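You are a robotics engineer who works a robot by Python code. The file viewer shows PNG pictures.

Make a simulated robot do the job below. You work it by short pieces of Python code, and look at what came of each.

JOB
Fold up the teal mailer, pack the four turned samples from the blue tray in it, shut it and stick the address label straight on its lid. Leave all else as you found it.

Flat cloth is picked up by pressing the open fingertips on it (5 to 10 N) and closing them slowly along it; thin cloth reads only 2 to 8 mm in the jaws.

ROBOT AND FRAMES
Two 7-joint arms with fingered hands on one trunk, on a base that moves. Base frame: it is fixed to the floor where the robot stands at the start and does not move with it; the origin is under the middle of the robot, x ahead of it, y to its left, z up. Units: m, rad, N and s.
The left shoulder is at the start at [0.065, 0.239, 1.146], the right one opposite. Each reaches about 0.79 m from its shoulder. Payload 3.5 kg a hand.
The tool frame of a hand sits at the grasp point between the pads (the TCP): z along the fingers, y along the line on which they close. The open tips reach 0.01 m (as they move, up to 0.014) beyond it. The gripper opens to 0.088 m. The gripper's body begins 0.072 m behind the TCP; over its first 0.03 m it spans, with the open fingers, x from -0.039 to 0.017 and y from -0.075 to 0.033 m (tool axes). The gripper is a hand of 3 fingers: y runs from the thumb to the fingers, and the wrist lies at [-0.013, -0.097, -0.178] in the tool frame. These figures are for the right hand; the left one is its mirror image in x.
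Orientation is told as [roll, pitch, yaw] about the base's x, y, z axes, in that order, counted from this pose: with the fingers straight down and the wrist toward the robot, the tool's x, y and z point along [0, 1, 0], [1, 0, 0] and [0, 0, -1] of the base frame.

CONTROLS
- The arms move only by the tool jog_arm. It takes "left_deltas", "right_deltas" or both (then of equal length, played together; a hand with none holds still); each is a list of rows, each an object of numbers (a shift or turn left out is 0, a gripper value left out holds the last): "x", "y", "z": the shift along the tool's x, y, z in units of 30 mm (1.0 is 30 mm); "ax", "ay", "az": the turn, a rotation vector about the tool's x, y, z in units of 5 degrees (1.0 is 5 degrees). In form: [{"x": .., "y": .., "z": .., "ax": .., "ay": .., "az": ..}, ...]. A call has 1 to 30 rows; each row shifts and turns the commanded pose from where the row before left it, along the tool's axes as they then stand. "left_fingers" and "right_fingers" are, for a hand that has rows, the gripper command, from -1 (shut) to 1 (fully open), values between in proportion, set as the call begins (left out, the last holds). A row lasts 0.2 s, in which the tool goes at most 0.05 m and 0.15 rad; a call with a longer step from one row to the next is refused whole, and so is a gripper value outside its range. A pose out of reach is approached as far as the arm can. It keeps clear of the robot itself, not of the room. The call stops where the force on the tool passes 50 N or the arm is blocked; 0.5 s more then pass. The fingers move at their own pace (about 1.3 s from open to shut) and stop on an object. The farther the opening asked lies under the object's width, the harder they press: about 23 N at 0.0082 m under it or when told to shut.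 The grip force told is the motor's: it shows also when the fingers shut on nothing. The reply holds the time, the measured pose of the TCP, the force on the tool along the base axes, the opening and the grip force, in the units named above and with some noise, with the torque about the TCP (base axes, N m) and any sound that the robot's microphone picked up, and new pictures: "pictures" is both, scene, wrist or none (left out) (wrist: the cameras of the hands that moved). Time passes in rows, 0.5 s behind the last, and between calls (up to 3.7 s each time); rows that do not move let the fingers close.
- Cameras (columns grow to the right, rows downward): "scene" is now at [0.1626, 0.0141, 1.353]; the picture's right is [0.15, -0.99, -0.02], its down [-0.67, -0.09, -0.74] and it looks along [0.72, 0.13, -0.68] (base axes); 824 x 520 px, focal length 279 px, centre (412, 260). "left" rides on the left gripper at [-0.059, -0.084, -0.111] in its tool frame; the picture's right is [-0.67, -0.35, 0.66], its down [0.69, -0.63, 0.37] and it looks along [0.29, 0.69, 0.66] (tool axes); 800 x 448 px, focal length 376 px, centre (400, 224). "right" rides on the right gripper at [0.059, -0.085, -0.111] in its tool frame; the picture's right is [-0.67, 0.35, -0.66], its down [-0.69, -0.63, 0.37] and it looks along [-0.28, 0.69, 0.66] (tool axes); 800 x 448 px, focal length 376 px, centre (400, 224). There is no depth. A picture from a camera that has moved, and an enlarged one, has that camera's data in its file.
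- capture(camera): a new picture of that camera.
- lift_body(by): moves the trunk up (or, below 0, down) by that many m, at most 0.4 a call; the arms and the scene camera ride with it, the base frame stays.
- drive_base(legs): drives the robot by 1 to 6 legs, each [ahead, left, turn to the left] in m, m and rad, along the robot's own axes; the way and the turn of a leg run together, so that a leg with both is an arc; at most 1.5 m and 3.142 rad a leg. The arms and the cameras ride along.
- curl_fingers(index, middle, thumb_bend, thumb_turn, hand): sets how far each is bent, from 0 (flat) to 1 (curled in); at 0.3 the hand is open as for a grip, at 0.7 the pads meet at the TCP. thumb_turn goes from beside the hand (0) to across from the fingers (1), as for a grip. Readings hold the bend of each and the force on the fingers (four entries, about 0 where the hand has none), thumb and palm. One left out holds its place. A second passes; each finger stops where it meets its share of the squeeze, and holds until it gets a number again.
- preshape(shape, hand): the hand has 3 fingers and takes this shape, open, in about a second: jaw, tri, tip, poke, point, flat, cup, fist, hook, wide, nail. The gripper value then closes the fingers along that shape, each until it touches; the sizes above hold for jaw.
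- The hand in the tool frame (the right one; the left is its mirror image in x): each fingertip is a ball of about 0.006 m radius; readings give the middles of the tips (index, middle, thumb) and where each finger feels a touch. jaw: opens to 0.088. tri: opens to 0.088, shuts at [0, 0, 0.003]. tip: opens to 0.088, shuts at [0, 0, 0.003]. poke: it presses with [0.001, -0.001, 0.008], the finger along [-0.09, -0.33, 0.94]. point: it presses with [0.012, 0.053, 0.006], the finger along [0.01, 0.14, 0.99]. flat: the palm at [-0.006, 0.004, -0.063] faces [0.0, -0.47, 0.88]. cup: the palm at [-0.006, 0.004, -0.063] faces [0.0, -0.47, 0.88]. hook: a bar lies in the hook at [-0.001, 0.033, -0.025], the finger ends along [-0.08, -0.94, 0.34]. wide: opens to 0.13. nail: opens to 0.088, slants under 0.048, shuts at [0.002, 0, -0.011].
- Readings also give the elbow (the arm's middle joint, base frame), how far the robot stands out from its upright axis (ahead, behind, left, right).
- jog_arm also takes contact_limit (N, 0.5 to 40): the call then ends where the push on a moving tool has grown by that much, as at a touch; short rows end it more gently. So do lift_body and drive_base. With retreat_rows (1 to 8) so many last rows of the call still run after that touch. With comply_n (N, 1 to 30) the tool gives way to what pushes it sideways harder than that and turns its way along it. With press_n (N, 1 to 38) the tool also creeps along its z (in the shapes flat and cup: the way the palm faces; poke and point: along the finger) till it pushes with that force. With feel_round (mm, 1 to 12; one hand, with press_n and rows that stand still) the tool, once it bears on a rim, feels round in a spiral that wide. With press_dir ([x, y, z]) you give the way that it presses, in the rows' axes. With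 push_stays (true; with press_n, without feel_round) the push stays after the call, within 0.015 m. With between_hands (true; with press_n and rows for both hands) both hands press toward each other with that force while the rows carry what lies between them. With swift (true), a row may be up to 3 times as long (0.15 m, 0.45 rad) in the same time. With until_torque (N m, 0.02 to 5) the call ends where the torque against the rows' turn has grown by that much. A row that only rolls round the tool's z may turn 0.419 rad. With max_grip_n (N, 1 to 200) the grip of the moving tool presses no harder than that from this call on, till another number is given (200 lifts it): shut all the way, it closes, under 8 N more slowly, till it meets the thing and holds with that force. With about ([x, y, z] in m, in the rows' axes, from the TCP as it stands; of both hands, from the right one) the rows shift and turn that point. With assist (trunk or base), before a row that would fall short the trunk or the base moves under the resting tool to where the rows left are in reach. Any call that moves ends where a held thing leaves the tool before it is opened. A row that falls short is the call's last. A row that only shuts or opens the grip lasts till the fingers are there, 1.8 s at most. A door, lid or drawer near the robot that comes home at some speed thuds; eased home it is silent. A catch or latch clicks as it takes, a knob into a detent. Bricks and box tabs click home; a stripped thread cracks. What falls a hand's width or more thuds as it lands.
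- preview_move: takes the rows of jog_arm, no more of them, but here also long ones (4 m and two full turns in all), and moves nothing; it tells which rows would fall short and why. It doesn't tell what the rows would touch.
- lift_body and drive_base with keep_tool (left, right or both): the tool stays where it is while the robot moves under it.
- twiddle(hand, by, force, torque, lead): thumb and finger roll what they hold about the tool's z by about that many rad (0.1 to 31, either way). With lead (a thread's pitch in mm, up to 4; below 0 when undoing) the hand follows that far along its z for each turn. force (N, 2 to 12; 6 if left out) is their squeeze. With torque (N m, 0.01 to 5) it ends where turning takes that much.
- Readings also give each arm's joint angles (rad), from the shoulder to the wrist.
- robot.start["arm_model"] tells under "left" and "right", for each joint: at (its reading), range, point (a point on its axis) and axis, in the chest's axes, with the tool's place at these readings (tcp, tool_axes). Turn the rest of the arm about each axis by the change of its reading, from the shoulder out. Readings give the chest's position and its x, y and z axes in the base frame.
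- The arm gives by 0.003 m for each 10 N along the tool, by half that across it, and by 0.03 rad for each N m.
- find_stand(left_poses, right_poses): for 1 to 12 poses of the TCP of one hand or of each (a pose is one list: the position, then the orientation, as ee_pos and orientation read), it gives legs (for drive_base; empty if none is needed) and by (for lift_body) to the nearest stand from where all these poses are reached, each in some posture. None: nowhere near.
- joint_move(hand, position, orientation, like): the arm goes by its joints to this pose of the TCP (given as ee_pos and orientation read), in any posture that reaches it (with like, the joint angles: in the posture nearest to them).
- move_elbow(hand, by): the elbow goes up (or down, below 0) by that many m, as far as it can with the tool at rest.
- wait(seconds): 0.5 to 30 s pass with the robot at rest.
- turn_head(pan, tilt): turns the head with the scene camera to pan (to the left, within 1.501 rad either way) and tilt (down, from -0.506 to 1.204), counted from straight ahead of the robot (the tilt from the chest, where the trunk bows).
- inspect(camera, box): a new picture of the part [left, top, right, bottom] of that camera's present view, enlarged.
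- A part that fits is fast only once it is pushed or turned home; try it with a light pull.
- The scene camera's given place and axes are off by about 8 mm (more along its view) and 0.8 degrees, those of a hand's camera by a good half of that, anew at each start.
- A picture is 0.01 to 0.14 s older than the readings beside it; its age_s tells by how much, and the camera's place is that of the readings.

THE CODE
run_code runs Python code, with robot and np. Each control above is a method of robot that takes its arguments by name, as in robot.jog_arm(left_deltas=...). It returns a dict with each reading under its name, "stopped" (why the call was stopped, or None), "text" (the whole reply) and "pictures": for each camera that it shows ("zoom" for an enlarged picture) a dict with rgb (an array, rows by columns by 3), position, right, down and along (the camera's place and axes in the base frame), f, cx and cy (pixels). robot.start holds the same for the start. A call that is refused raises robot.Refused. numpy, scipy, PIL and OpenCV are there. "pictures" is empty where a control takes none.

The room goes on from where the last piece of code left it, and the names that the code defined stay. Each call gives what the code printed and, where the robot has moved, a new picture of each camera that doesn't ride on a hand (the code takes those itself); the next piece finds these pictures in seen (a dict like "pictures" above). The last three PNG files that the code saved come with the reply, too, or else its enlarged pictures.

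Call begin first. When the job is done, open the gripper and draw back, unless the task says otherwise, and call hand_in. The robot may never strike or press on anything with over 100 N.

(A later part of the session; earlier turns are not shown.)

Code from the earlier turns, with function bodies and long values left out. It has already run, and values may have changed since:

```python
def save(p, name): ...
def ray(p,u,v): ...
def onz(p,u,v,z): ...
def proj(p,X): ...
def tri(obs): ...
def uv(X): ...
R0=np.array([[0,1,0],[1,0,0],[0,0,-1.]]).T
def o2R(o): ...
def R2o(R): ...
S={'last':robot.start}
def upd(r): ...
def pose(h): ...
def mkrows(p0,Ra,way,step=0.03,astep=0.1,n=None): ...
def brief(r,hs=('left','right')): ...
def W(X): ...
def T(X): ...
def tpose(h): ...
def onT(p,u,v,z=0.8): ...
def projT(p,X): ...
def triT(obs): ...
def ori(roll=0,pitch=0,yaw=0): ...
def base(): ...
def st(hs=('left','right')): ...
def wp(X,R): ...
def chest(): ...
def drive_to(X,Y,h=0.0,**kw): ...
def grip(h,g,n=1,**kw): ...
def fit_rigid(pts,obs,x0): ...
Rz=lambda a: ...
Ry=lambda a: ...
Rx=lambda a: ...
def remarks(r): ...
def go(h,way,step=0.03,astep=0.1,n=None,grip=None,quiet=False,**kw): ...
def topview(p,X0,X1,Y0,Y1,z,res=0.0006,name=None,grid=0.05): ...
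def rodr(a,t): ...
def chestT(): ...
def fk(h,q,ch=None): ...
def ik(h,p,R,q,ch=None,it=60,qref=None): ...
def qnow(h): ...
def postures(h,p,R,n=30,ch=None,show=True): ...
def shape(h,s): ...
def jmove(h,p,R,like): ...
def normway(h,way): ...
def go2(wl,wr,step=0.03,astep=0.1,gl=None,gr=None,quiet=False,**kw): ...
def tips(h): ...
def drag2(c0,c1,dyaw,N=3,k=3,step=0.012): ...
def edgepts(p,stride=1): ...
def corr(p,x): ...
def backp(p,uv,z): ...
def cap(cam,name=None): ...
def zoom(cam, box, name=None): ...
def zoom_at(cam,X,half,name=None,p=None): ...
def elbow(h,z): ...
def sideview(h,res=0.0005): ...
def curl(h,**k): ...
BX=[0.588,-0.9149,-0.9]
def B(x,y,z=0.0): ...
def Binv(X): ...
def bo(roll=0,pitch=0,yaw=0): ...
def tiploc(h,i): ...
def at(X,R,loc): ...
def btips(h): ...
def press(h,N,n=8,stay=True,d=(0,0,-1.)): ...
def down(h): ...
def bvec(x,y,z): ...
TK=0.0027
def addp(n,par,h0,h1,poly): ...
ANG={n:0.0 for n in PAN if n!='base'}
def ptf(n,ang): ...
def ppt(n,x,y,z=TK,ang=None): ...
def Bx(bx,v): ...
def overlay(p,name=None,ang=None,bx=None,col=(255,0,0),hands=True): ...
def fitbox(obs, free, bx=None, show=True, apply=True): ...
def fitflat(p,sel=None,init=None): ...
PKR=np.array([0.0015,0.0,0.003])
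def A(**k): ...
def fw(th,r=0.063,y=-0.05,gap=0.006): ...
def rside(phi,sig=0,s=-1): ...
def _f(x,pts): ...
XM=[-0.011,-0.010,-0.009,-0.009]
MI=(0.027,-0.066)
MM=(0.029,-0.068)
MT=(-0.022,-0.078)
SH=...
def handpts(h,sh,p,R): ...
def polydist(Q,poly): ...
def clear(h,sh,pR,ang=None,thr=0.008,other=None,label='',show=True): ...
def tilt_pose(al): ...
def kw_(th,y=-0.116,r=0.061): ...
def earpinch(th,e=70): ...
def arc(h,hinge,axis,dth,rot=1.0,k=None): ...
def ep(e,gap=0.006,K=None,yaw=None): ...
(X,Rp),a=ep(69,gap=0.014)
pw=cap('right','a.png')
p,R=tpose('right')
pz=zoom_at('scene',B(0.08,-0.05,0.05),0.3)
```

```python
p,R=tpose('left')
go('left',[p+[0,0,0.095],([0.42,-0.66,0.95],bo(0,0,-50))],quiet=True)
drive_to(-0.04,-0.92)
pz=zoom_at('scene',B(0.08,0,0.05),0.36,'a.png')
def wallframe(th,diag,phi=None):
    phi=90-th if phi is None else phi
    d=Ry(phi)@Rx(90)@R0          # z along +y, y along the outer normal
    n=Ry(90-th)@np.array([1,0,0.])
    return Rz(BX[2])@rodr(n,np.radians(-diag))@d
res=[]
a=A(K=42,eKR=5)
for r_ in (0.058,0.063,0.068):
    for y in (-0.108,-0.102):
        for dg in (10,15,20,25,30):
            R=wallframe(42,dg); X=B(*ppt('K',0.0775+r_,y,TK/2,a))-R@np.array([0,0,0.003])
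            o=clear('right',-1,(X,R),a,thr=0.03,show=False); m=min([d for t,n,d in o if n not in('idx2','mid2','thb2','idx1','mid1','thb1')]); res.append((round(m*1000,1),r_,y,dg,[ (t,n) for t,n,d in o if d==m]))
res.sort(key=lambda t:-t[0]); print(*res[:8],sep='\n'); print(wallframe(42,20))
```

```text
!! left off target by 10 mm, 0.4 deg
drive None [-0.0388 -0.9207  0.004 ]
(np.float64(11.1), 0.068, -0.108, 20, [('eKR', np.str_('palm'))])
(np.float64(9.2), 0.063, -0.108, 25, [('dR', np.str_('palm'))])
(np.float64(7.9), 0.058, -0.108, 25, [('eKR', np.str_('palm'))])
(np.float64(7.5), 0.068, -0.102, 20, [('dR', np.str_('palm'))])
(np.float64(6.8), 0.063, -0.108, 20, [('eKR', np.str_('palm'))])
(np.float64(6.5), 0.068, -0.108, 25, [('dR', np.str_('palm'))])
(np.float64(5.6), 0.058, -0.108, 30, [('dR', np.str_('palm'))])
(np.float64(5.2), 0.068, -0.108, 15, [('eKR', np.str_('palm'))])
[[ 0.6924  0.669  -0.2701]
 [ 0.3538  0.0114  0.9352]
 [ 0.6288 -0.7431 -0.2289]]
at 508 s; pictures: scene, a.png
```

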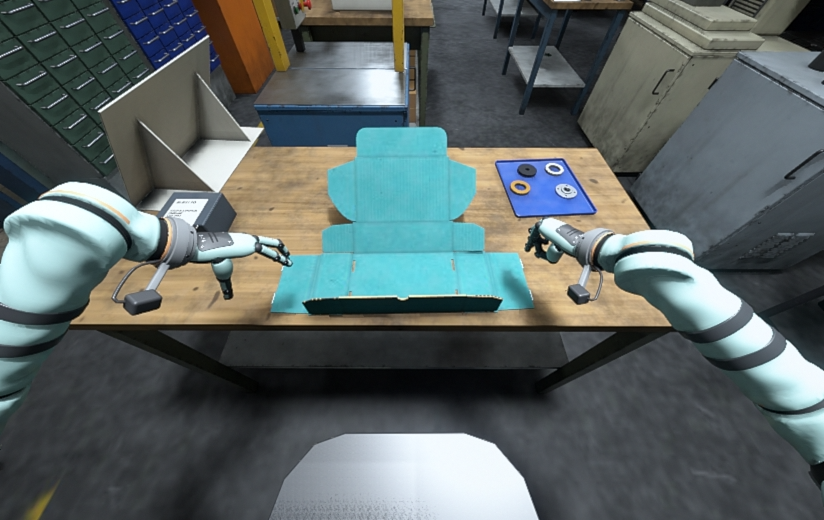

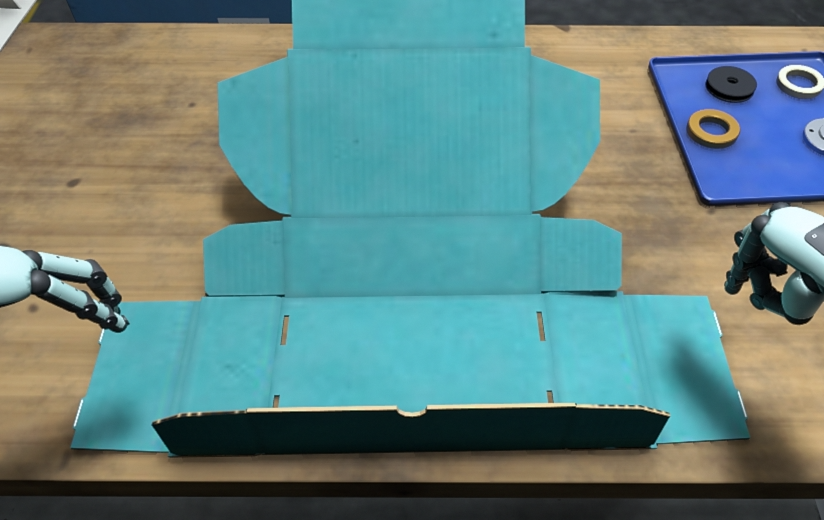

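```python
ANG.update(K=40,eKR=12)
b,a=fitbox([(pz,'iR',-.0725,-.2715,749,438),(pz,'iL',-.0725,.2715,72,447),(pz,'iR',.0725,-.2715,709,296),(pz,'base',.041,-.1144,541,326),(pz,'base',.041,.1144,285,330),(pz,'lid',.3035,-.11,531,49),(pz,'lid',.3035,.11,288,50),(pz,'dR',.275,-.174,600,80),(pz,'dL',.275,.174,218,82),(pz,'eKR',.133,-.191,622,233),(pz,'eKL',.133,.191,203,240),(pz,'eKR',.080,-.191,617,291),(pz,'F',-.1512,-.1175,575,405),(pz,'F',-.1512,.1175,246,410)],['pose','eKR','K','lid','F'])
def wp_(th,phi=None,dg=22,back=0.0,off=0.0,r_=0.065,y=-0.105):
    a=A(K=th); R=wallframe(th,dg,phi); X=B(*ppt('K',0.0775+r_,y,TK/2,a))-R@np.array([0,off,0.003+back]); return (X,R)
Rf=Rz(BX[2])@Ry(-28)@ori(0,0,-90)
fence=(B(-0.0875,-0.06,0.013)-Rf@np.array([0,0,0.002]),Rf)
clear('left',1,fence,thr=0.012)
K0=ANG['K']
for th in (K0,70,100): clear('right',-1,wp_(th),A(K=th,eKR=5),other=(1,fence),label=th)
clear('right',-0.2,wp_(K0),label='open'); clear('right',-0.2,wp_(K0,back=0.09),label='pre')
print(ik('left',*fence,qnow('left'))[:3], ik('right',*wp_(K0),[0.5,0.55,-0.24,1.5,1.75,-1.2,1.58])[:3])
```

```text
box [ 0.442  -0.9087  0.8849] {'eKR': np.float64(-1.2), 'K': np.float64(49.2), 'lid': np.float64(-15.6), 'F': np.float64(88.4)} res [ 0  1  1  2 -3  0  0  0  0  0  0  0  1  0  1 -1  0  0 -1  0 -2 -2  1 -1  0  0  0  0]
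 left base/idx2:10 base/mid2:8 base/thb2:9 F/idx1:11 F/idx2:7 F/mid0:9 F/mid1:-1 F/mid2:-6 F/thb1:8 F/thb2:3 eFR/idx2:9 eFR/mid0:9 eFR/mid1:-0 eFR/mid2:-0 oR/mid2:11 table/idx1:11 table/idx2:5 table/mid2:10 table/thb2:8
49.203636049117364 right K/idx1:6 K/idx2:-1 K/mid2:-1 K/thb1:6 K/thb2:-1 lid/idx1:5 lid/idx2:-0 lid/thb2:3 eKR/idx1:8 eKR/idx2:7 eKR/mid2:4 eKR/thb1:6 eKR/thb2:5 dR/idx1:5 dR/idx2:3 dR/thb2:5 dR/palm:6
70 right K/idx1:6 K/idx2:-1 K/mid2:-1 K/thb1:6 K/thb2:-1 lid/idx1:5 lid/idx2:-0 lid/thb2:3 eKR/idx1:8 eKR/idx2:7 eKR/mid2:4 eKR/thb1:6 eKR/thb2:5 dR/idx1:5 dR/idx2:3 dR/thb2:5 dR/palm:6
100 right K/idx1:6 K/idx2:-1 K/mid2:-1 K/thb1:6 K/thb2:-1 lid/idx1:5 lid/idx2:-0 lid/thb2:3 eKR/idx1:8 eKR/idx2:7 eKR/mid2:4 eKR/thb1:6 eKR/thb2:5 dR/idx1:5 dR/idx2:3 dR/thb2:5 dR/palm:6
open right eKR/palm:8 dR/palm:6
pre right 
(array([ 0.5583,  0.2735, -0.8398,  2.0002,  0.8219, -1.4531, -0.1337]), np.float64(1.9903234052216693e-06), np.float64(0.5130920257496587)) (array([ 0.8517,  0.4702, -0.3261,  1.0546,  1.8105, -1.376 ,  1.3008]), np.float64(3.3596084311584415e-06), np.float64(0.8715846815745985))
at 508 s; pictures: none, as the robot has not moved
```

```python
Rf=Rz(BX[2])@Ry(-28)@ori(0,0,-95)
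fence=(B(-0.0905,-0.052,0.012)-Rf@np.array([0,0,0.002]),Rf)
clear('left',1,fence,thr=0.006)
go('left',[(B(-0.13,0.05,0.12),Rf),(fence[0]+bvec(-0.02,0,0.03),Rf)],grip=1,quiet=True)
go('left',[fence],step=0.01,contact_limit=3); print(qnow('left'),T(S['last']['left_elbow']),btips('left'))
shape('right','jaw')
X,R=wp_(K0,back=0.10)
go('right',[(X+[0,-0.02,0.05],R),X],grip=-0.1); print(qnow('right'),T(S['last']['right_elbow']))
pw=cap('right'); overlay(pw,'a.png');
```

```text
left F/mid2:1 F/thb2:2 table/idx2:2
t=513.3 stopped=None
 left: p=[ 0.3523 -0.9615  0.8134] o=[ 28.    2.4 -93.6] F=[-0.3  0.7  0.2] open=0.0867 g=0.0 ff=[0.0, 0.0, 0.0, 0.0, 0.1, 0.0]
[ 0.562  0.304 -0.824  2.023  0.909 -1.492 -0.209] [ 0.162  -0.6258  0.8852] [[-0.099  -0.0997  0.0059]
 [-0.0851 -0.1022  0.0119]
 [-0.0862 -0.0001  0.0134]]
t=519.3 stopped=None
 right: p=[ 0.5902 -1.1078  0.8824] o=[67.7 40.5  0.8] F=[-0.1 -0.1  0.4] open=0.04 g=0.0 ff=[0.0, 0.1, 0.0, 0.1, 0.0, 0.0]
[ 0.976  0.663 -0.436  0.855  2.124 -1.452  1.148] [ 0.2646 -1.2861  1.0091]
at 519 s; pictures: scene, a.png
```

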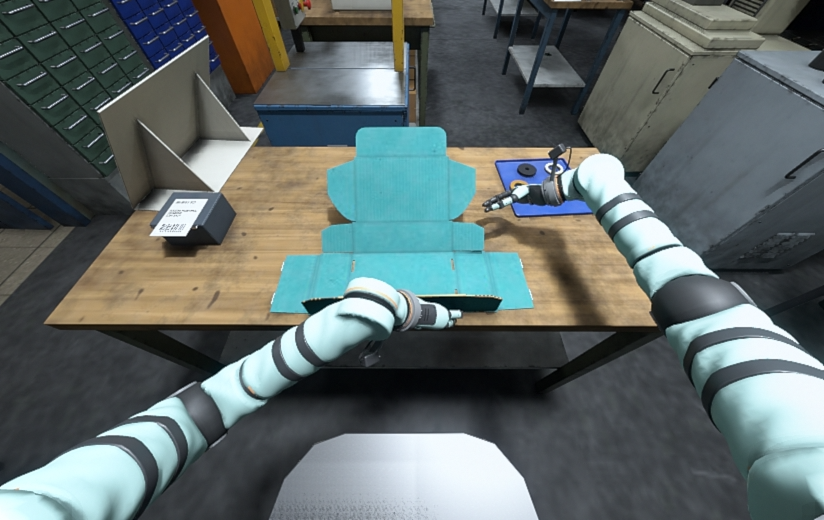

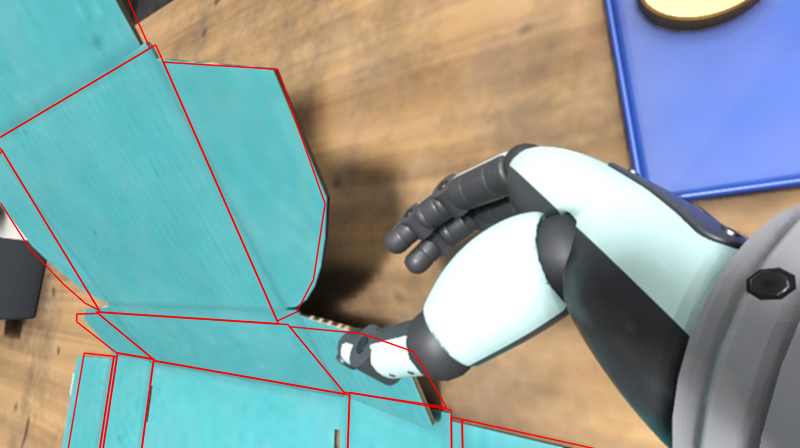

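```python
b,a=fitbox([(pz,'lid',.3035,-.11,531,49),(pz,'lid',.3035,.11,288,50),(pz,'dR',.275,-.174,600,80),(pz,'eKR',.133,-.191,622,233),(pz,'eKR',.080,-.191,617,291),(pw,'lid',.3035,-.11,153,46),(pw,'dR',.275,-.174,277,68),(pw,'dR',.218,-.174,327,196),(pw,'eKR',.149,-.1175,297,314),(pw,'eKR',.080,-.191,433,424),(pw,'lid',.151,.11,101,305)],['eKR','K','lid'])
K0=ANG['K']
go('right',[wp_(K0,back=0.07),wp_(K0)],step=0.01,contact_limit=2.5)
pw=cap('right'); overlay(pw,'a.png');
```

```text
box [ 0.442  -0.9087  0.8849] {'eKR': np.float64(7.4), 'K': np.float64(43.7), 'lid': np.float64(-7.2)} res [ 0 -2  1 -1  1 -2  0  0  4  1  0 -4  1 -3  2  2 -1  3  7  1  7  1]
t=523.7 stopped=None
 right: p=[ 0.5692 -1.0142  0.8487] o=[68.4 46.5  0.9] F=[ 0.2 -0.1  0.4] open=0.04 g=0.0 ff=[0.0, 0.1, 0.1, 0.1, 0.1, 0.0]
at 524 s; pictures: scene, a.png
```

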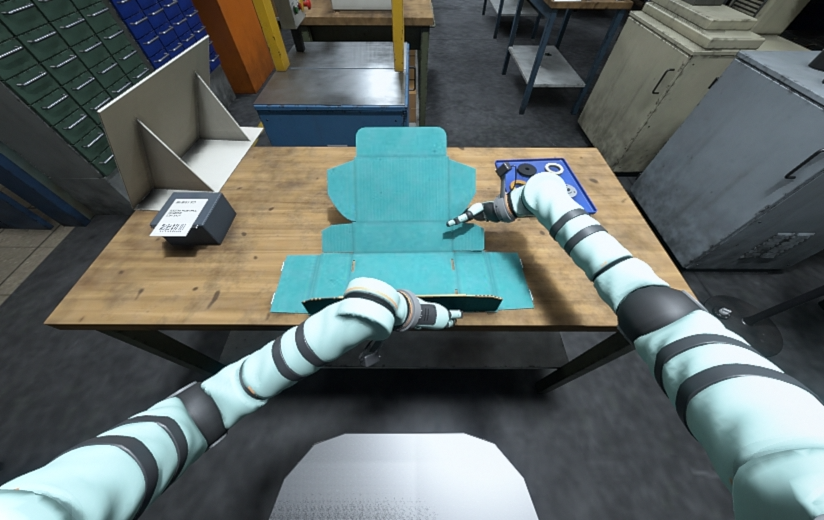

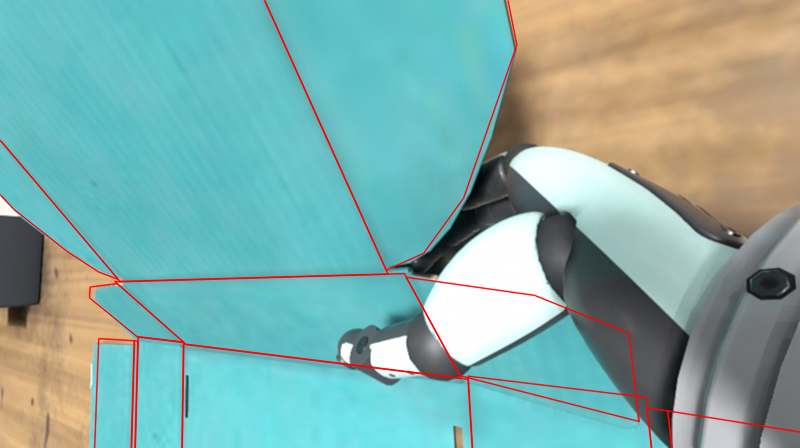

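```python
grip('right',-1,n=4)
for th in (52,60,70,80,90):
    X,R=wp_(th); r=go('right',[(X+bvec(-0.003,0,0),R)],step=0.005,astep=0.05,quiet=True)
    print(th,r['right_finger forces'],np.round(T(r['right_contact_force']),1),r['left_finger forces'],qnow('right'))
    if r['stopped'] or np.linalg.norm(r['right_contact_force'])>15: break
pw=cap('right'); overlay(pw,'a.png',A(K=th)); pz=zoom_at('scene',B(0.03,0,0.1),0.38); overlay(pz,'b.png',A(K=th));
```

```text
t=526.0 stopped=None
 right: p=[ 0.57   -1.0138  0.8492] o=[68.4 46.5  0.7] F=[ 0.6 -0.4 -0.2] open=0.0 g=22.8 ff=[16.8, 5.8, 0.0, 0.0, 22.4, 0.1]
52 [16.9, 7.0, 0.0, 0.0, 22.7, 0.0] [ 4.6 -0.3  4.2] [0.0, 2.9, 0.0, 0.0, 0.6, 0.1] [ 0.85   0.586 -0.508  1.162  1.894 -1.197  1.272]
60 [17.8, 6.1, 0.0, 0.1, 22.6, 0.0] [4.2 0.9 4.8] [0.0, 4.0, 0.0, 0.1, 0.6, 0.1] [ 0.773  0.6   -0.473  1.283  1.803 -1.086  1.196]
70 [18.0, 6.8, 0.1, 0.0, 22.3, 0.1] [3.8 1.1 3.7] [0.1, 3.4, 0.0, 0.0, 0.1, 0.0] [ 0.681  0.604 -0.429  1.408  1.709 -0.967  1.077]
80 [18.0, 6.5, 0.1, 0.0, 21.5, 0.1] [3.8 0.  5.1] [0.1, 3.6, 0.0, 0.1, 0.0, 0.0] [ 0.586  0.585 -0.377  1.503  1.642 -0.859  0.908]
90 [18.2, 7.3, 0.0, 0.0, 22.2, 0.0] [ 2.9 -1.6  7.2] [0.0, 2.9, 0.1, 0.0, 0.0, 0.0] [ 0.49   0.541 -0.325  1.571  1.623 -0.754  0.682]
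at 532 s; pictures: scene, a.png, b.png
```

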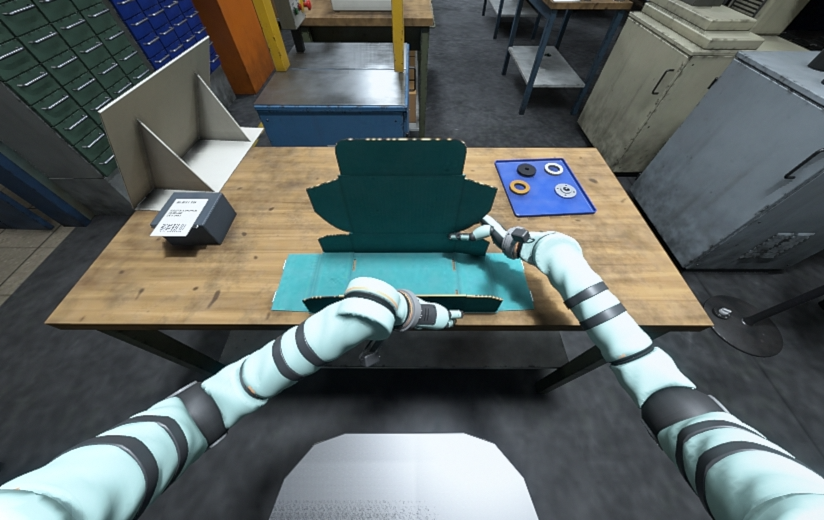

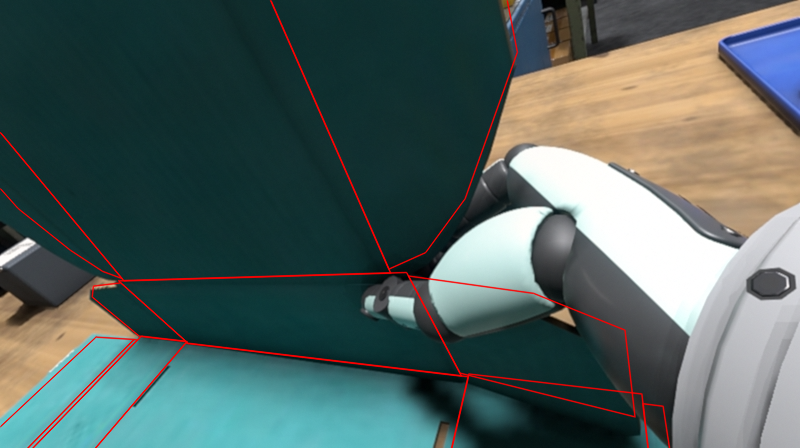

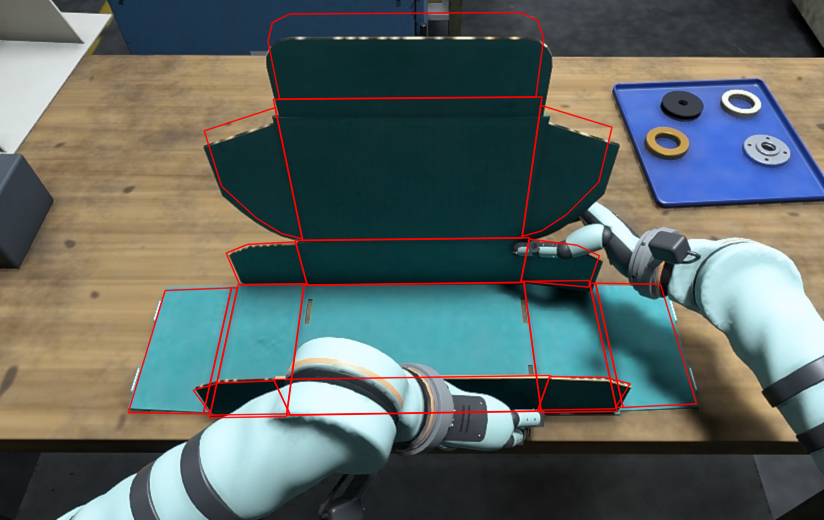

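```python
ANG.update(K=90,lid=2,eKR=10)
L=tpose('left')
for th,phi in ((100,-10),(110,-15),(110,-20),(120,-18),(120,-25),(130,-20),(130,-28)):
    o=clear('right',-0.7,wp_(th,phi,off=0.006),A(K=th),other=(1,L),label=(th,phi),thr=0.02,show=False); print(th,phi,[(a,str(b),round(d*1000)) for a,b,d in o if b in('wrist','flange','cam','palm','thb0','mid0') or a.startswith('O')])
    clear('left',1,L,A(K=th,lid=8),thr=0.004)
    print(ik('right',*wp_(th,phi),qnow('right'))[:3])
```

```text
100 -10 [('eKR', 'thb0', 15), ('eKR', 'palm', 9), ('dR', 'thb0', 18), ('dR', 'palm', 8)]
 left F/mid2:2 F/thb2:3 table/idx2:1
(array([ 0.427 ,  0.4707, -0.2677,  1.5669,  1.7033, -0.6937,  0.3623]), np.float64(4.0650593918780115e-06), np.float64(0.8721124971111316))
110 -15 [('eKR', 'thb0', 17), ('eKR', 'palm', 9), ('dR', 'thb0', 17), ('dR', 'palm', 9)]
 left F/mid2:2 F/thb2:3 table/idx2:1
(array([ 0.3564,  0.4282, -0.2404,  1.6067,  1.7292, -0.6319,  0.1931]), np.float64(5.209435442417767e-06), np.float64(0.8296332353952163))
110 -20 [('eKR', 'thb0', 15), ('eKR', 'palm', 9), ('dR', 'thb0', 18), ('dR', 'palm', 8)]
 left F/mid2:2 F/thb2:3 table/idx2:1
(array([ 0.355 ,  0.3875, -0.1973,  1.5692,  1.8463, -0.6891,  0.0052]), np.float64(6.659751408401452e-06), np.float64(0.7888824949315677))
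120 -18 [('eKR', 'thb0', 18), ('eKR', 'palm', 9), ('dR', 'thb0', 15), ('dR', 'palm', 9)]
 left F/mid2:2 F/thb2:3 table/idx2:1
(array([ 0.2921,  0.3874, -0.2245,  1.6351,  1.7699, -0.572 ,  0.043 ]), np.float64(6.0783424397058785e-06), np.float64(0.7888399238579558))
120 -25 [('eKR', 'thb0', 17), ('eKR', 'palm', 9), ('dR', 'thb0', 17), ('dR', 'palm', 9), ('iR', 'wrist', 11), ('table', 'wrist', 13)]
 left F/mid2:2 F/thb2:3 table/idx2:1
(array([ 0.2932,  0.3213, -0.1538,  1.5806,  1.93  , -0.6837, -0.2056]), np.float64(9.348612253499844e-06), np.float64(0.7227026156578965))
130 -20 [('eFR', 'flange', 11), ('eFR', 'wrist', 18), ('eFR', 'cam', 18), ('eKR', 'mid0', 18), ('eKR', 'thb0', 20), ('eKR', 'palm', 8), ('dR', 'thb0', 13), ('dR', 'palm', 9), ('iR', 'wrist', 7), ('table', 'wrist', 6)]
 left F/mid2:2 F/thb2:3 tuck/wrist:-17 table/idx2:1
(array([ 0.2325,  0.331 , -0.1999,  1.6443,  1.8453, -0.5396, -0.1216]), np.float64(8.075164736412577e-06), np.float64(0.7323964138541219))
130 -28 [('eFR', 'flange', 16), ('eFR', 'cam', 11), ('eKR', 'thb0', 18), ('eKR', 'palm', 9), ('dR', 'thb0', 15), ('dR', 'palm', 9), ('sR', 'flange', 19), ('iR', 'flange', 17), ('iR', 'wrist', -4), ('table', 'flange', 20), ('table', 'wrist', -6)]
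 left F/mid2:2 F/thb2:3 tuck/wrist:-17 table/idx2:1
(array([ 0.2375,  0.2429, -0.104 ,  1.5807,  2.0013, -0.7031, -0.3691]), np.float64(1.1085921071472732e-05), np.float64(0.6443729570873475))
at 532 s; pictures: none, as the robot has not moved
```

```python
def wq(th,phi,off=0.0):
    X,R=wp_(th,phi); n=bvec(*(Ry(90-th)@np.array([1,0,0.]))); return (X+bvec(-0.001,0,0.001)-off*R[:,1],R)
for th,phi in ((98,-6),(106,-11),(113,-14)):
    r=go('right',[wq(th,phi)],step=0.005,astep=0.05,quiet=True); print(th,r['right_finger forces'],np.round(T(r['right_contact_force']),1),r['left_finger forces'])
r=go('right',[wq(113,-14,0.007)],n=4,grip=-0.6); print(btips('right'))
for th in (119,124,129):
    r=go('right',[wq(th,-14,0.008)],step=0.004,quiet=True); print(th,r['right_finger forces'],np.round(T(r['right_contact_force']),1),r['left_finger forces'],btips('right')[1])
pw=cap('right'); overlay(pw,'a.png',A(K=th)); pz=zoom_at('scene',B(0.0,0,0.1),0.38); overlay(pz,'b.png',A(K=th));
```

```text
98 [18.2, 7.8, 0.0, 0.0, 22.5, 0.0] [ 1.6 -2.2  9.7] [0.0, 2.9, 0.0, 0.1, 0.0, 0.0]
106 [19.8, 9.1, 0.1, 0.0, 23.4, 0.1] [ 1.8 -3.2 11.9] [0.0, 3.4, 0.0, 0.1, 0.1, 0.1]
113 [19.1, 9.1, 0.1, 0.0, 22.1, 0.1] [-0.3 -2.3 15.7] [0.1, 3.5, 0.1, 0.0, 0.0, 0.1]
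t=535.8 stopped=None
 right: p=[ 0.4889 -1.0121  0.858 ] o=[ 69.  -14.3  -2.5] F=[1.  0.5 1.6] open=0.0257 g=0.1 ff=[0.4, 1.5, 0.0, 0.0, 0.0, 0.0]
[[ 0.0655 -0.103   0.0663]
 [ 0.0685 -0.1061  0.0521]
 [ 0.0315 -0.1016  0.0524]]
119 [1.6, 2.7, 0.1, 0.1, 0.0, 0.0] [5.  0.5 1. ] [0.1, 3.4, 0.0, 0.0, 0.1, 0.0] [ 0.0563 -0.1085  0.0514]
124 [0.2, 3.8, 0.0, 0.1, 0.0, 0.0] [ 4.6 -0.5  1.3] [0.0, 4.3, 0.0, 0.1, 0.1, 0.0] [ 0.0491 -0.1109  0.0516]
129 [0.0, 4.4, 0.1, 0.1, 0.1, 0.0] [4.2 0.2 1.7] [0.0, 4.8, 0.0, 0.1, 0.1, 0.0] [ 0.0461 -0.1076  0.0461]
at 539 s; pictures: scene, a.png, b.png
```

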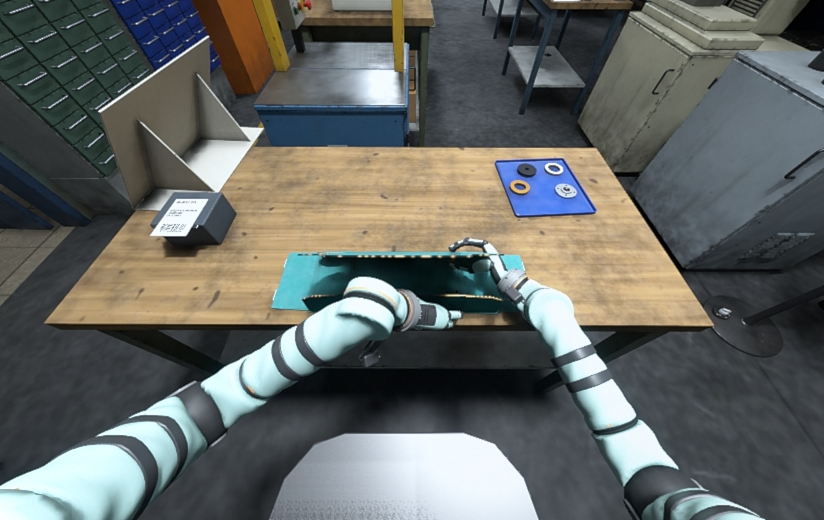

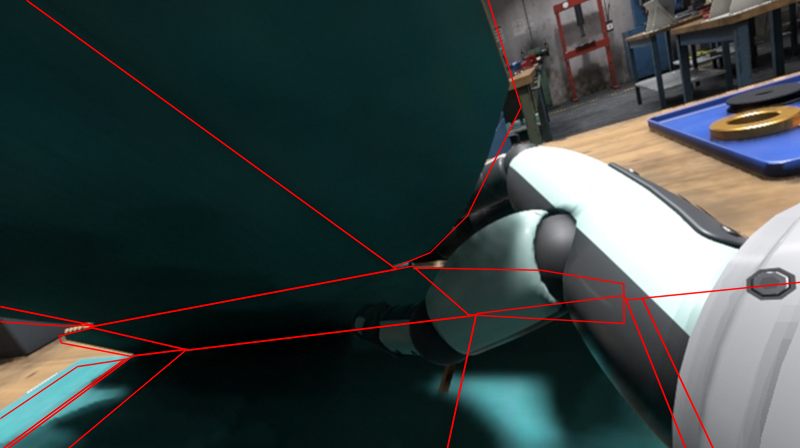

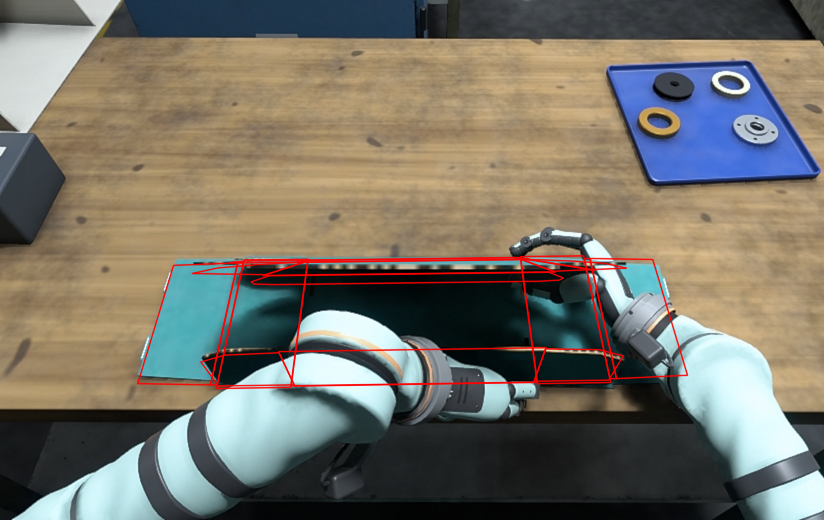

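```python
for th,phi in ((120,-14),(110,-12),(100,-8),(92,-2),(86,2)):
    r=go('right',[wq(th,phi,0.008)],step=0.006,quiet=True); print(th,r['right_finger forces'])
go('right',[wp_(87,3)],grip=-0.1,quiet=True)
go('right',[wp_(87,3,back=0.11)],step=0.015,quiet=True)
p,R=tpose('left'); go('left',[p+bvec(-0.03,0,0.02),(B(-0.1,0.22,0.14),bo(0,0,-60))],quiet=True)
pw=cap('right'); overlay(pw,'a.png',A(K=87)); pz=zoom_at('scene',B(0.0,0,0.1),0.38); overlay(pz,'b.png',A(K=87));
```

```text
120 [0.0, 2.4, 0.0, 0.0, 0.1, 0.0]
110 [0.0, 1.2, 0.0, 0.1, 0.0, 0.0]
100 [0.3, 0.0, 0.0, 0.0, 0.1, 0.0]
92 [0.0, 0.0, 0.0, 0.0, 0.0, 0.0]
86 [0.0, 0.1, 0.0, 0.0, 0.0, 0.0]
at 549 s; pictures: scene, a.png, b.png
```

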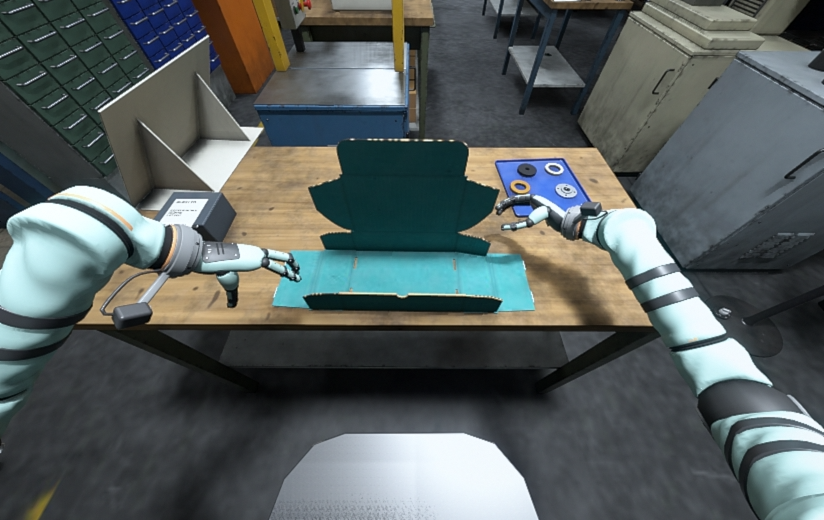

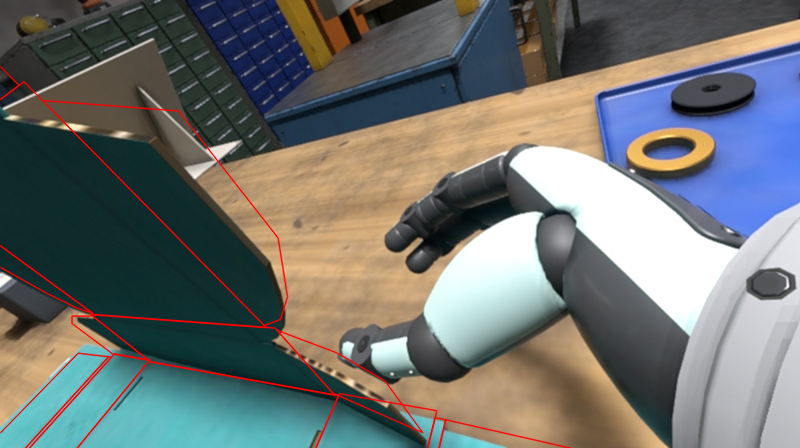

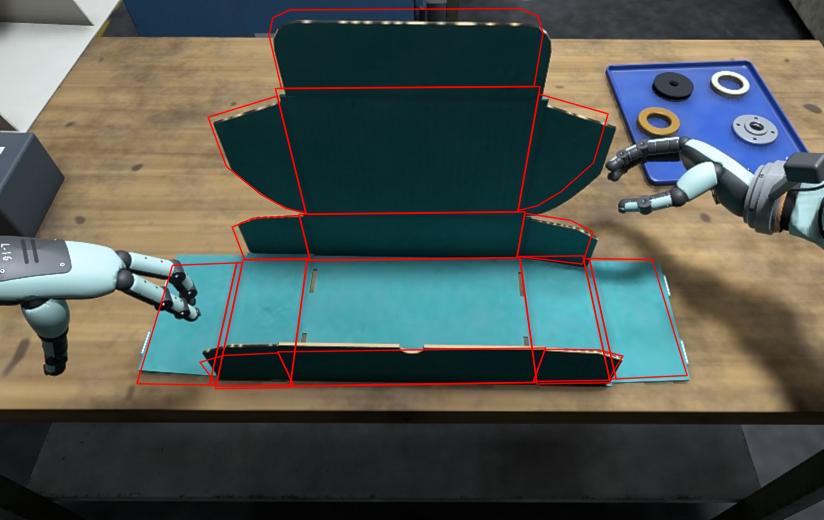

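```python
p,R=tpose('left'); go('left',[p+[0,0.08,0.02]],quiet=True)
pz=zoom_at('scene',B(0.0,0,0.1),0.33,'a.png'); pl_=cap('left','b.png')
```

```text
at 550 s; pictures: scene, a.png, b.png
```

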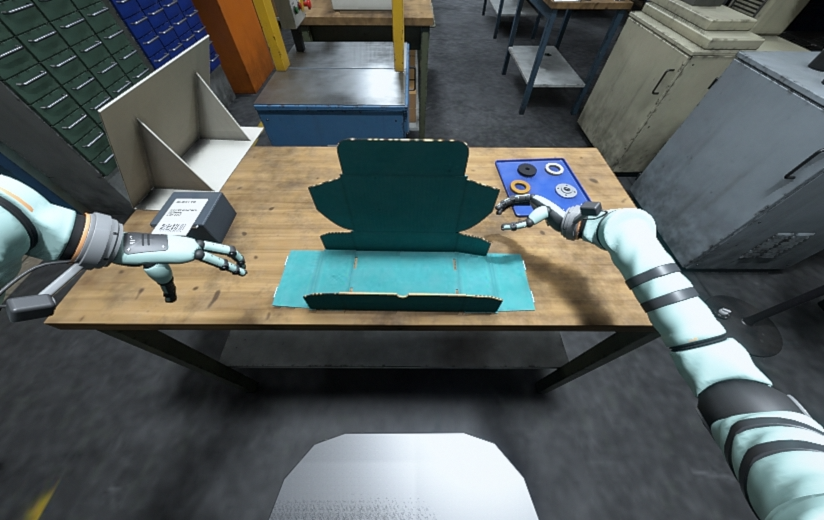

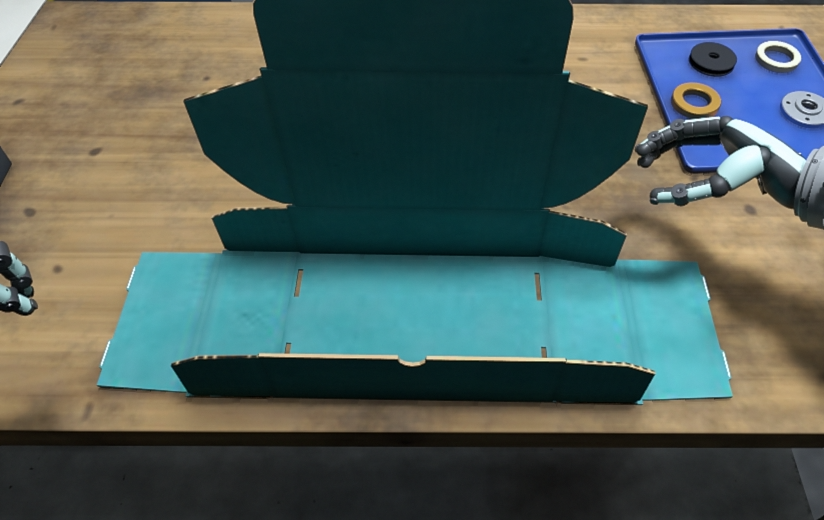

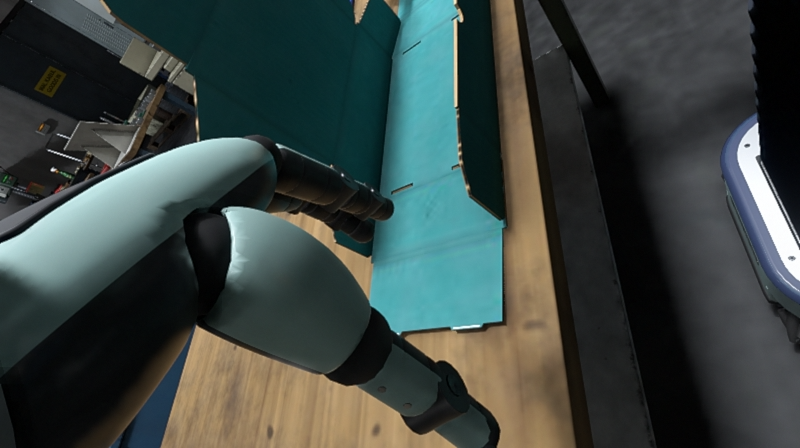

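```python
b,a=fitbox([(pz,'iR',-.0725,-.2715,732,397),(pz,'iL',-.0725,.2715,98,386),(pz,'iR',.0725,-.2715,698,262),(pz,'iL',.0725,.2715,142,252),(pz,'base',.041,-.1144,538,286),(pz,'base',.041,.1144,299,283),(pz,'lid',.3035,-.11,570,72),(pz,'lid',.3035,.11,261,69),(pz,'dR',.275,-.174,647,105),(pz,'dL',.275,.174,185,100),(pz,'eKR',.133,-.191,626,235),(pz,'eKL',.133,.191,213,217),(pz,'eKR',.080,-.191,615,266),(pz,'F',-.1512,-.1175,566,360),(pz,'F',-.1512,.1175,259,355),(pz,'eFR',-.133,-.191,655,373),(pz,'eFL',-.133,.191,172,365),(pz,'K',.151,-.114,547,209),(pz,'K',.151,.114,289,206),(pw,'dR',.275,-.174,156,140),(pw,'eKR',.149,-.1175,277,342)],['pose','eKR','K','lid','F'])
overlay(pz,'a.png'); overlay(pw,'b.png'); overlay(pl_,'c.png');
```

```text
box [ 0.4463 -0.9115 -1.0337] {'eKR': np.float64(10.5), 'K': np.float64(93.3), 'lid': np.float64(-1.1), 'F': np.float64(87.9)} res [-1  0  2  1 -3  0  3  2  0  0  1 -1  0  0  0 -1  3 -1 -2 -2  1 -1 -1  0 -1  1  1  0  0  0  1 -1 -1  0 -1  0  3  0 -7 -6 -1  0]
at 550 s; pictures: a.png, b.png, c.png
```

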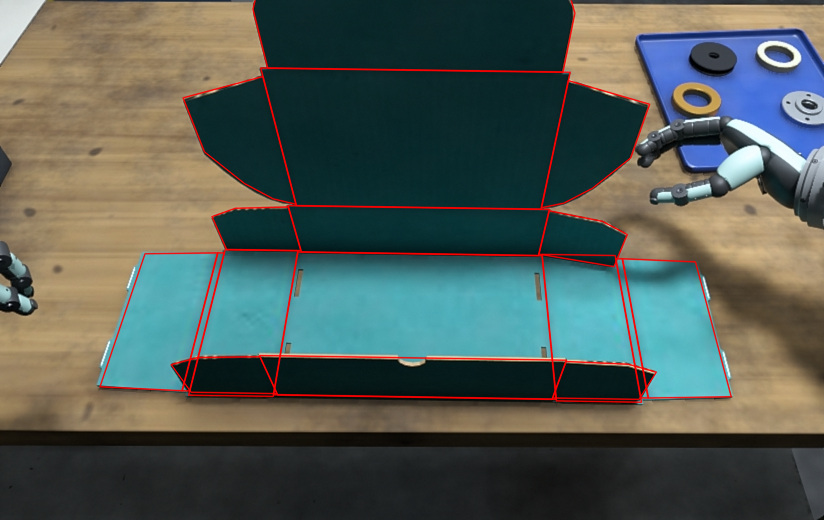

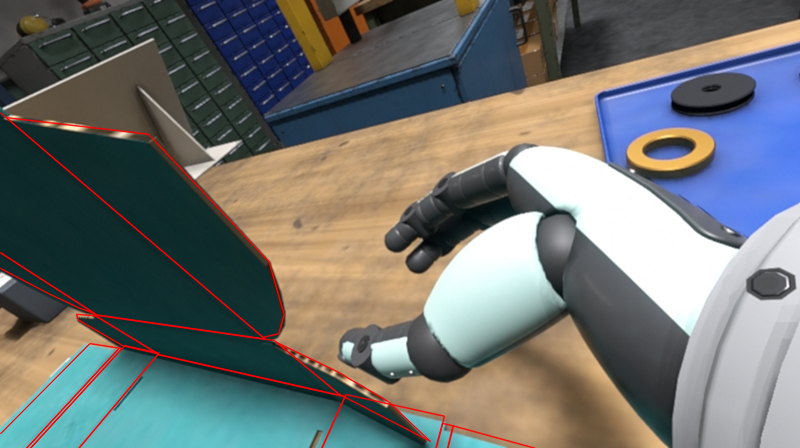

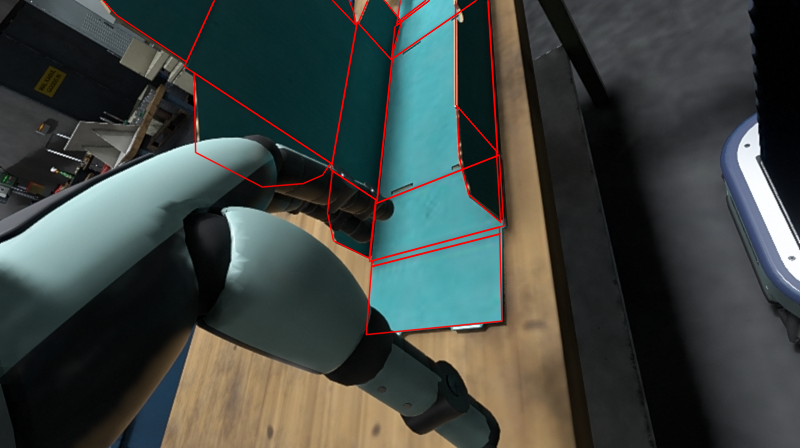

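```python
SH['point']=[_f([.012]*4,[MI,(0.04,-0.03),(0.048,-0.011),(0.053,-0.001)]),_f(XM,[MM,(0.029,-0.026),(0.005,-0.03),(-0.006,-0.046)]),_f([.005,.02,.022,.017],[MT,(-0.012,-0.043),(0.01,-0.026),(0.028,-0.0225)])]
PT={'right':np.array([0.0116,0.053,-0.001]),'left':np.array([-0.0116,0.053,-0.001])}
def hold(h,x,y,yaw,N=18,zup=0.11,pitch=-1.0):
    R=bo(0,pitch,yaw); clear(h,1,(B(x,y,0.012),R),thr=0.012,label='hold')
    go(h,[(B(x,y,zup),R)],grip=1,quiet=True); go(h,[B(x,y,0.017)],step=0.02,quiet=True); press(h,N,n=10)
hold('left',-0.015,0.03,-80)
p,R=tpose('right'); go('right',[(B(0.0,-0.26,0.13),bo(0,-10,60))],quiet=True); shape('right','point'); print(S['last']['right_fingertips'],qnow('right'))
Rp=bo(0,-15,45)
def kp(th,gap=0.006): return at(B(*ppt('K',0.0775+0.062,-0.1,TK+gap,A(K=th))),Rp,PT['right'])
for th in (93,78): clear('right','point',kp(th),A(K=th),other=(1,tpose('left')),thr=0.012)
```

```text
hold left base/idx1:10 base/idx2:2 base/mid2:1 base/thb2:1 table/idx2:5 table/mid2:4 table/thb2:4
t=557.3 stopped=None
 left: p=[ 0.4309 -0.8823  0.8098] o=[  0.5  -2.6 -80.9] F=[-1.1  5.5 17.4] open=0.0862 g=0.0 ff=[0.0, 16.0, 0.0, 0.0, 1.8, 0.1]
  tips [-0.0134 -0.0205  0.0093 -0.0254  0.0823  0.0076]
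[[0.0109, 0.0543, -0.001], [-0.0072, -0.0066, -0.0431], [0.016, 0.0276, -0.0226]] [ 0.482  0.997 -0.124  1.89   1.923 -1.442 -0.096]
 right K/idx1:4 K/idx2:0 lid/idx1:4 lid/idx2:5 eKR/idx1:9 eKR/idx2:10 eKR/mid0:5 eKR/mid1:5 dR/idx1:6 dR/idx2:7 dR/mid0:5 dR/mid1:6 dR/palm:9
 right K/idx1:6 K/idx2:0 lid/idx1:7 lid/idx2:6 eKR/idx1:11 eKR/idx2:11 eKR/mid0:7 eKR/mid1:7 dR/idx1:8 dR/idx2:9 dR/mid0:10 dR/mid1:10
at 563 s; pictures: scene
```

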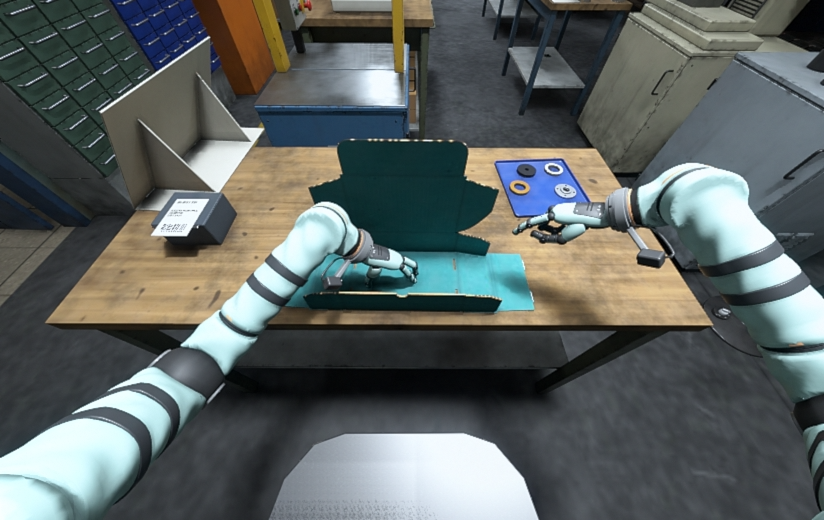

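```python
p,R=tpose('left'); go('left',[(p+[0,0,0.001],bo(0,-3.5,-80))],quiet=True); press('left',18,n=8)
Rp=bo(0,-20,40)
X,R=kp(93,0.02)
go('right',[(X+[-0.02,-0.03,0.05],R),X],step=0.02,quiet=True)
for th in (92,87,82,78):
    r=go('right',[kp(th)],step=0.004,quiet=True); print(th,r['right_finger forces'])
go('right',[kp(93,0.02)],step=0.006,quiet=True)
pz=zoom_at('scene',B(0.03,0,0.13),0.33); overlay(pz,'a.png',A(K=88));
```

```text
t=567.6 stopped=None
 left: p=[ 0.4317 -0.8841  0.8104] o=[ -0.1  -1.8 -81. ] F=[ 0.  -0.8 17.2] open=0.0782 g=0.1 ff=[0.0, 2.3, 0.1, 0.0, 16.1, 0.0]
  tips [-0.0127 -0.0223  0.0093 -0.0238  0.0756  0.0073]
92 [0.0, 0.1, 0.1, 0.1, 0.0, 0.0]
87 [0.3, 0.0, 0.1, 0.0, 0.1, 0.1]
82 [0.1, 0.0, 0.0, 0.0, 0.1, 0.0]
78 [0.6, 0.0, 0.0, 0.1, 0.0, 0.0]
at 576 s; pictures: scene, a.png
```

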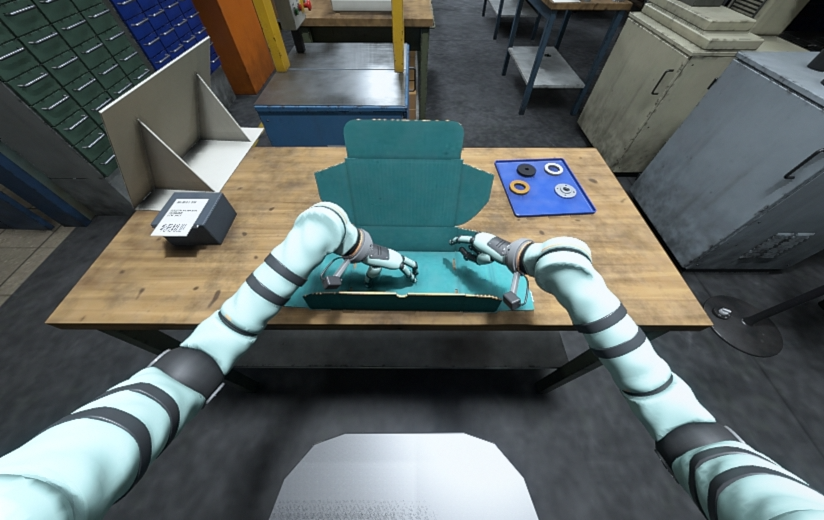

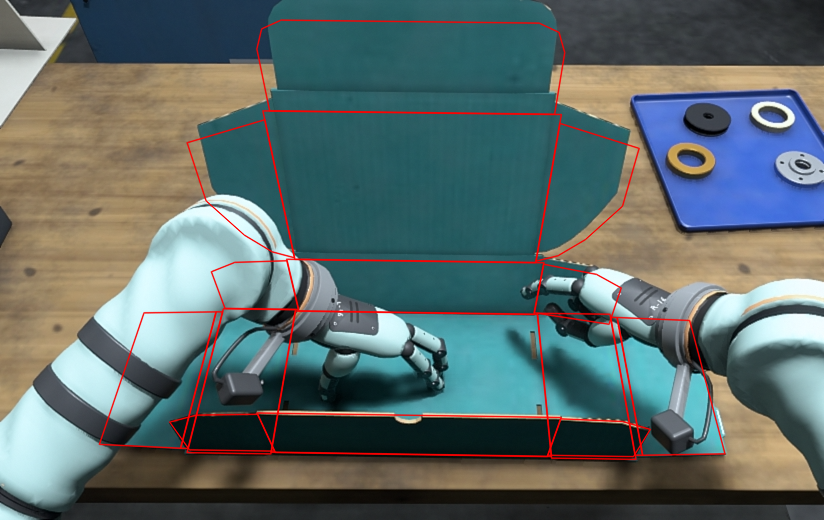

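```python
b,a=fitbox([(pz,'lid',.3035,-.11,557,95),(pz,'lid',.3035,.11,271,91),(pz,'dR',.275,-.174,629,130),(pz,'dL',.275,.174,198,124),(pz,'K',.151,-.114,541,255)],['K','lid'])
def kb(th,gap=0.006,yaw=108): return at(B(*ppt('K',0.0775+0.064,-0.106,-gap,A(K=th))),bo(0,-22,yaw),PT['right'])
for th in (78,88,95): clear('right','point',kb(th),A(K=th),thr=0.012)
print(ik('right',*kb(78),qnow('right'))[:3])
```

```text
box [ 0.4463 -0.9115 -1.0337] {'K': np.float64(79.7), 'lid': np.float64(-0.6)} res [ 0 -1 -1 -1  3  0 -2  0 -2  0]
 right K/idx0:11 K/idx1:-0 K/idx2:-0 lid/idx0:12 lid/idx1:1 lid/idx2:2 eKR/idx0:11 eKR/idx1:0 eKR/idx2:1 eKR/thb1:9 eKR/thb2:7 dR/idx0:1 dR/idx1:0 dR/idx2:2 dR/thb2:7 dR/palm:3
 right K/idx1:1 K/idx2:-0 lid/idx1:2 lid/idx2:3 eKR/idx1:2 eKR/idx2:3 eKR/thb1:10 eKR/thb2:8 dR/idx0:5 dR/idx1:2 dR/idx2:3 dR/thb2:9
 right K/idx1:2 K/idx2:-0 lid/idx1:3 lid/idx2:3 eKR/idx1:2 eKR/idx2:3 eKR/thb1:11 eKR/thb2:9 dR/idx0:7 dR/idx1:3 dR/idx2:4 dR/thb2:10
(array([ 1.3605,  0.3494,  0.0471,  0.0549,  1.9272, -2.125 , -1.2841]), np.float64(0.03319893225082685), np.float64(0.020000000000000073))
at 576 s; pictures: none, as the robot has not moved
```

```python
pl,Rl=tpose('left'); pr,Rr=tpose('right')
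go2([pl+[0,0,0.10],(B(-0.08,0.15,0.14),Rl)],[pr+bvec(-0.01,-0.08,0.05),(B(-0.08,-0.3,0.14),bo(0,-20,70))],quiet=True)
drive_to(0.04,-0.915)
pz=zoom_at('scene',B(0.0,0,0.08),0.33); overlay(pz,'a.png')
def earp(n,e,z=0.035,L=0.058,gap=0.006,K=None):
    s=1 if n[2]=='L' else -1; sx=1 if n[1]=='K' else -1; h='left' if s>0 else 'right'
    a=A(**{n:e}); 
    if K is not None: a[n[1]]=K
    yaw=np.interp(e,[0,60,125],[95,90,80]) if sx>0 else np.interp(e,[0,60,125],[55,75,90])
    return at(B(*ppt(n,sx*(0.0775+z),s*(0.1175+L),-gap,a)),bo(0,-20,-s*yaw),PT[h]),a
Lh=(B(-0.015,0.03,0.012),bo(0,-2,-80))
for n in ('eKR','eFR'):
    for e in (5,30,60,90,110,125):
        pr,a=earp(n,e,K=86); clear('right','point',pr,a,other=(1,Lh),label=(n,e),thr=0.01); 
    print(ik('right',*earp(n,5)[0],qnow('right'))[:3])
```

```text
!! left off target by 9 mm, 1.0 deg
drive None [ 0.0354 -0.9126 -0.003 ]
('eKR', 5) right eKR/idx0:3 eKR/idx1:-1 eKR/idx2:-0 eKR/thb2:10
('eKR', 30) right eKR/idx0:10 eKR/idx1:3 eKR/idx2:-0
('eKR', 60) right eKR/idx1:6 eKR/idx2:-0
('eKR', 90) right eKR/idx1:7 eKR/idx2:-0
('eKR', 110) right eKR/idx1:7 eKR/idx2:0
('eKR', 125) right eKR/idx1:7 eKR/idx2:0
(array([ 0.6831,  0.6318, -0.1997,  1.1569,  2.295 , -1.9138, -0.872 ]), np.float64(1.9764466035122066e-05), np.float64(0.5673269163898782))
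('eFR', 5) right eFR/idx1:4 eFR/idx2:0
('eFR', 30) right eFR/idx1:5 eFR/idx2:0
('eFR', 60) right eFR/idx1:7 eFR/idx2:0
('eFR', 90) right eFR/idx1:7 eFR/idx2:-0
('eFR', 110) right eFR/idx1:6 eFR/idx2:-0
('eFR', 125) right eFR/idx1:6 eFR/idx2:-0
(array([-0.3153,  0.7181,  0.0223,  2.3001,  1.6239, -1.0788, -0.5052]), np.float64(1.7354062682717656e-05), np.float64(0.21313291706341886))
at 583 s; pictures: scene, a.png
```

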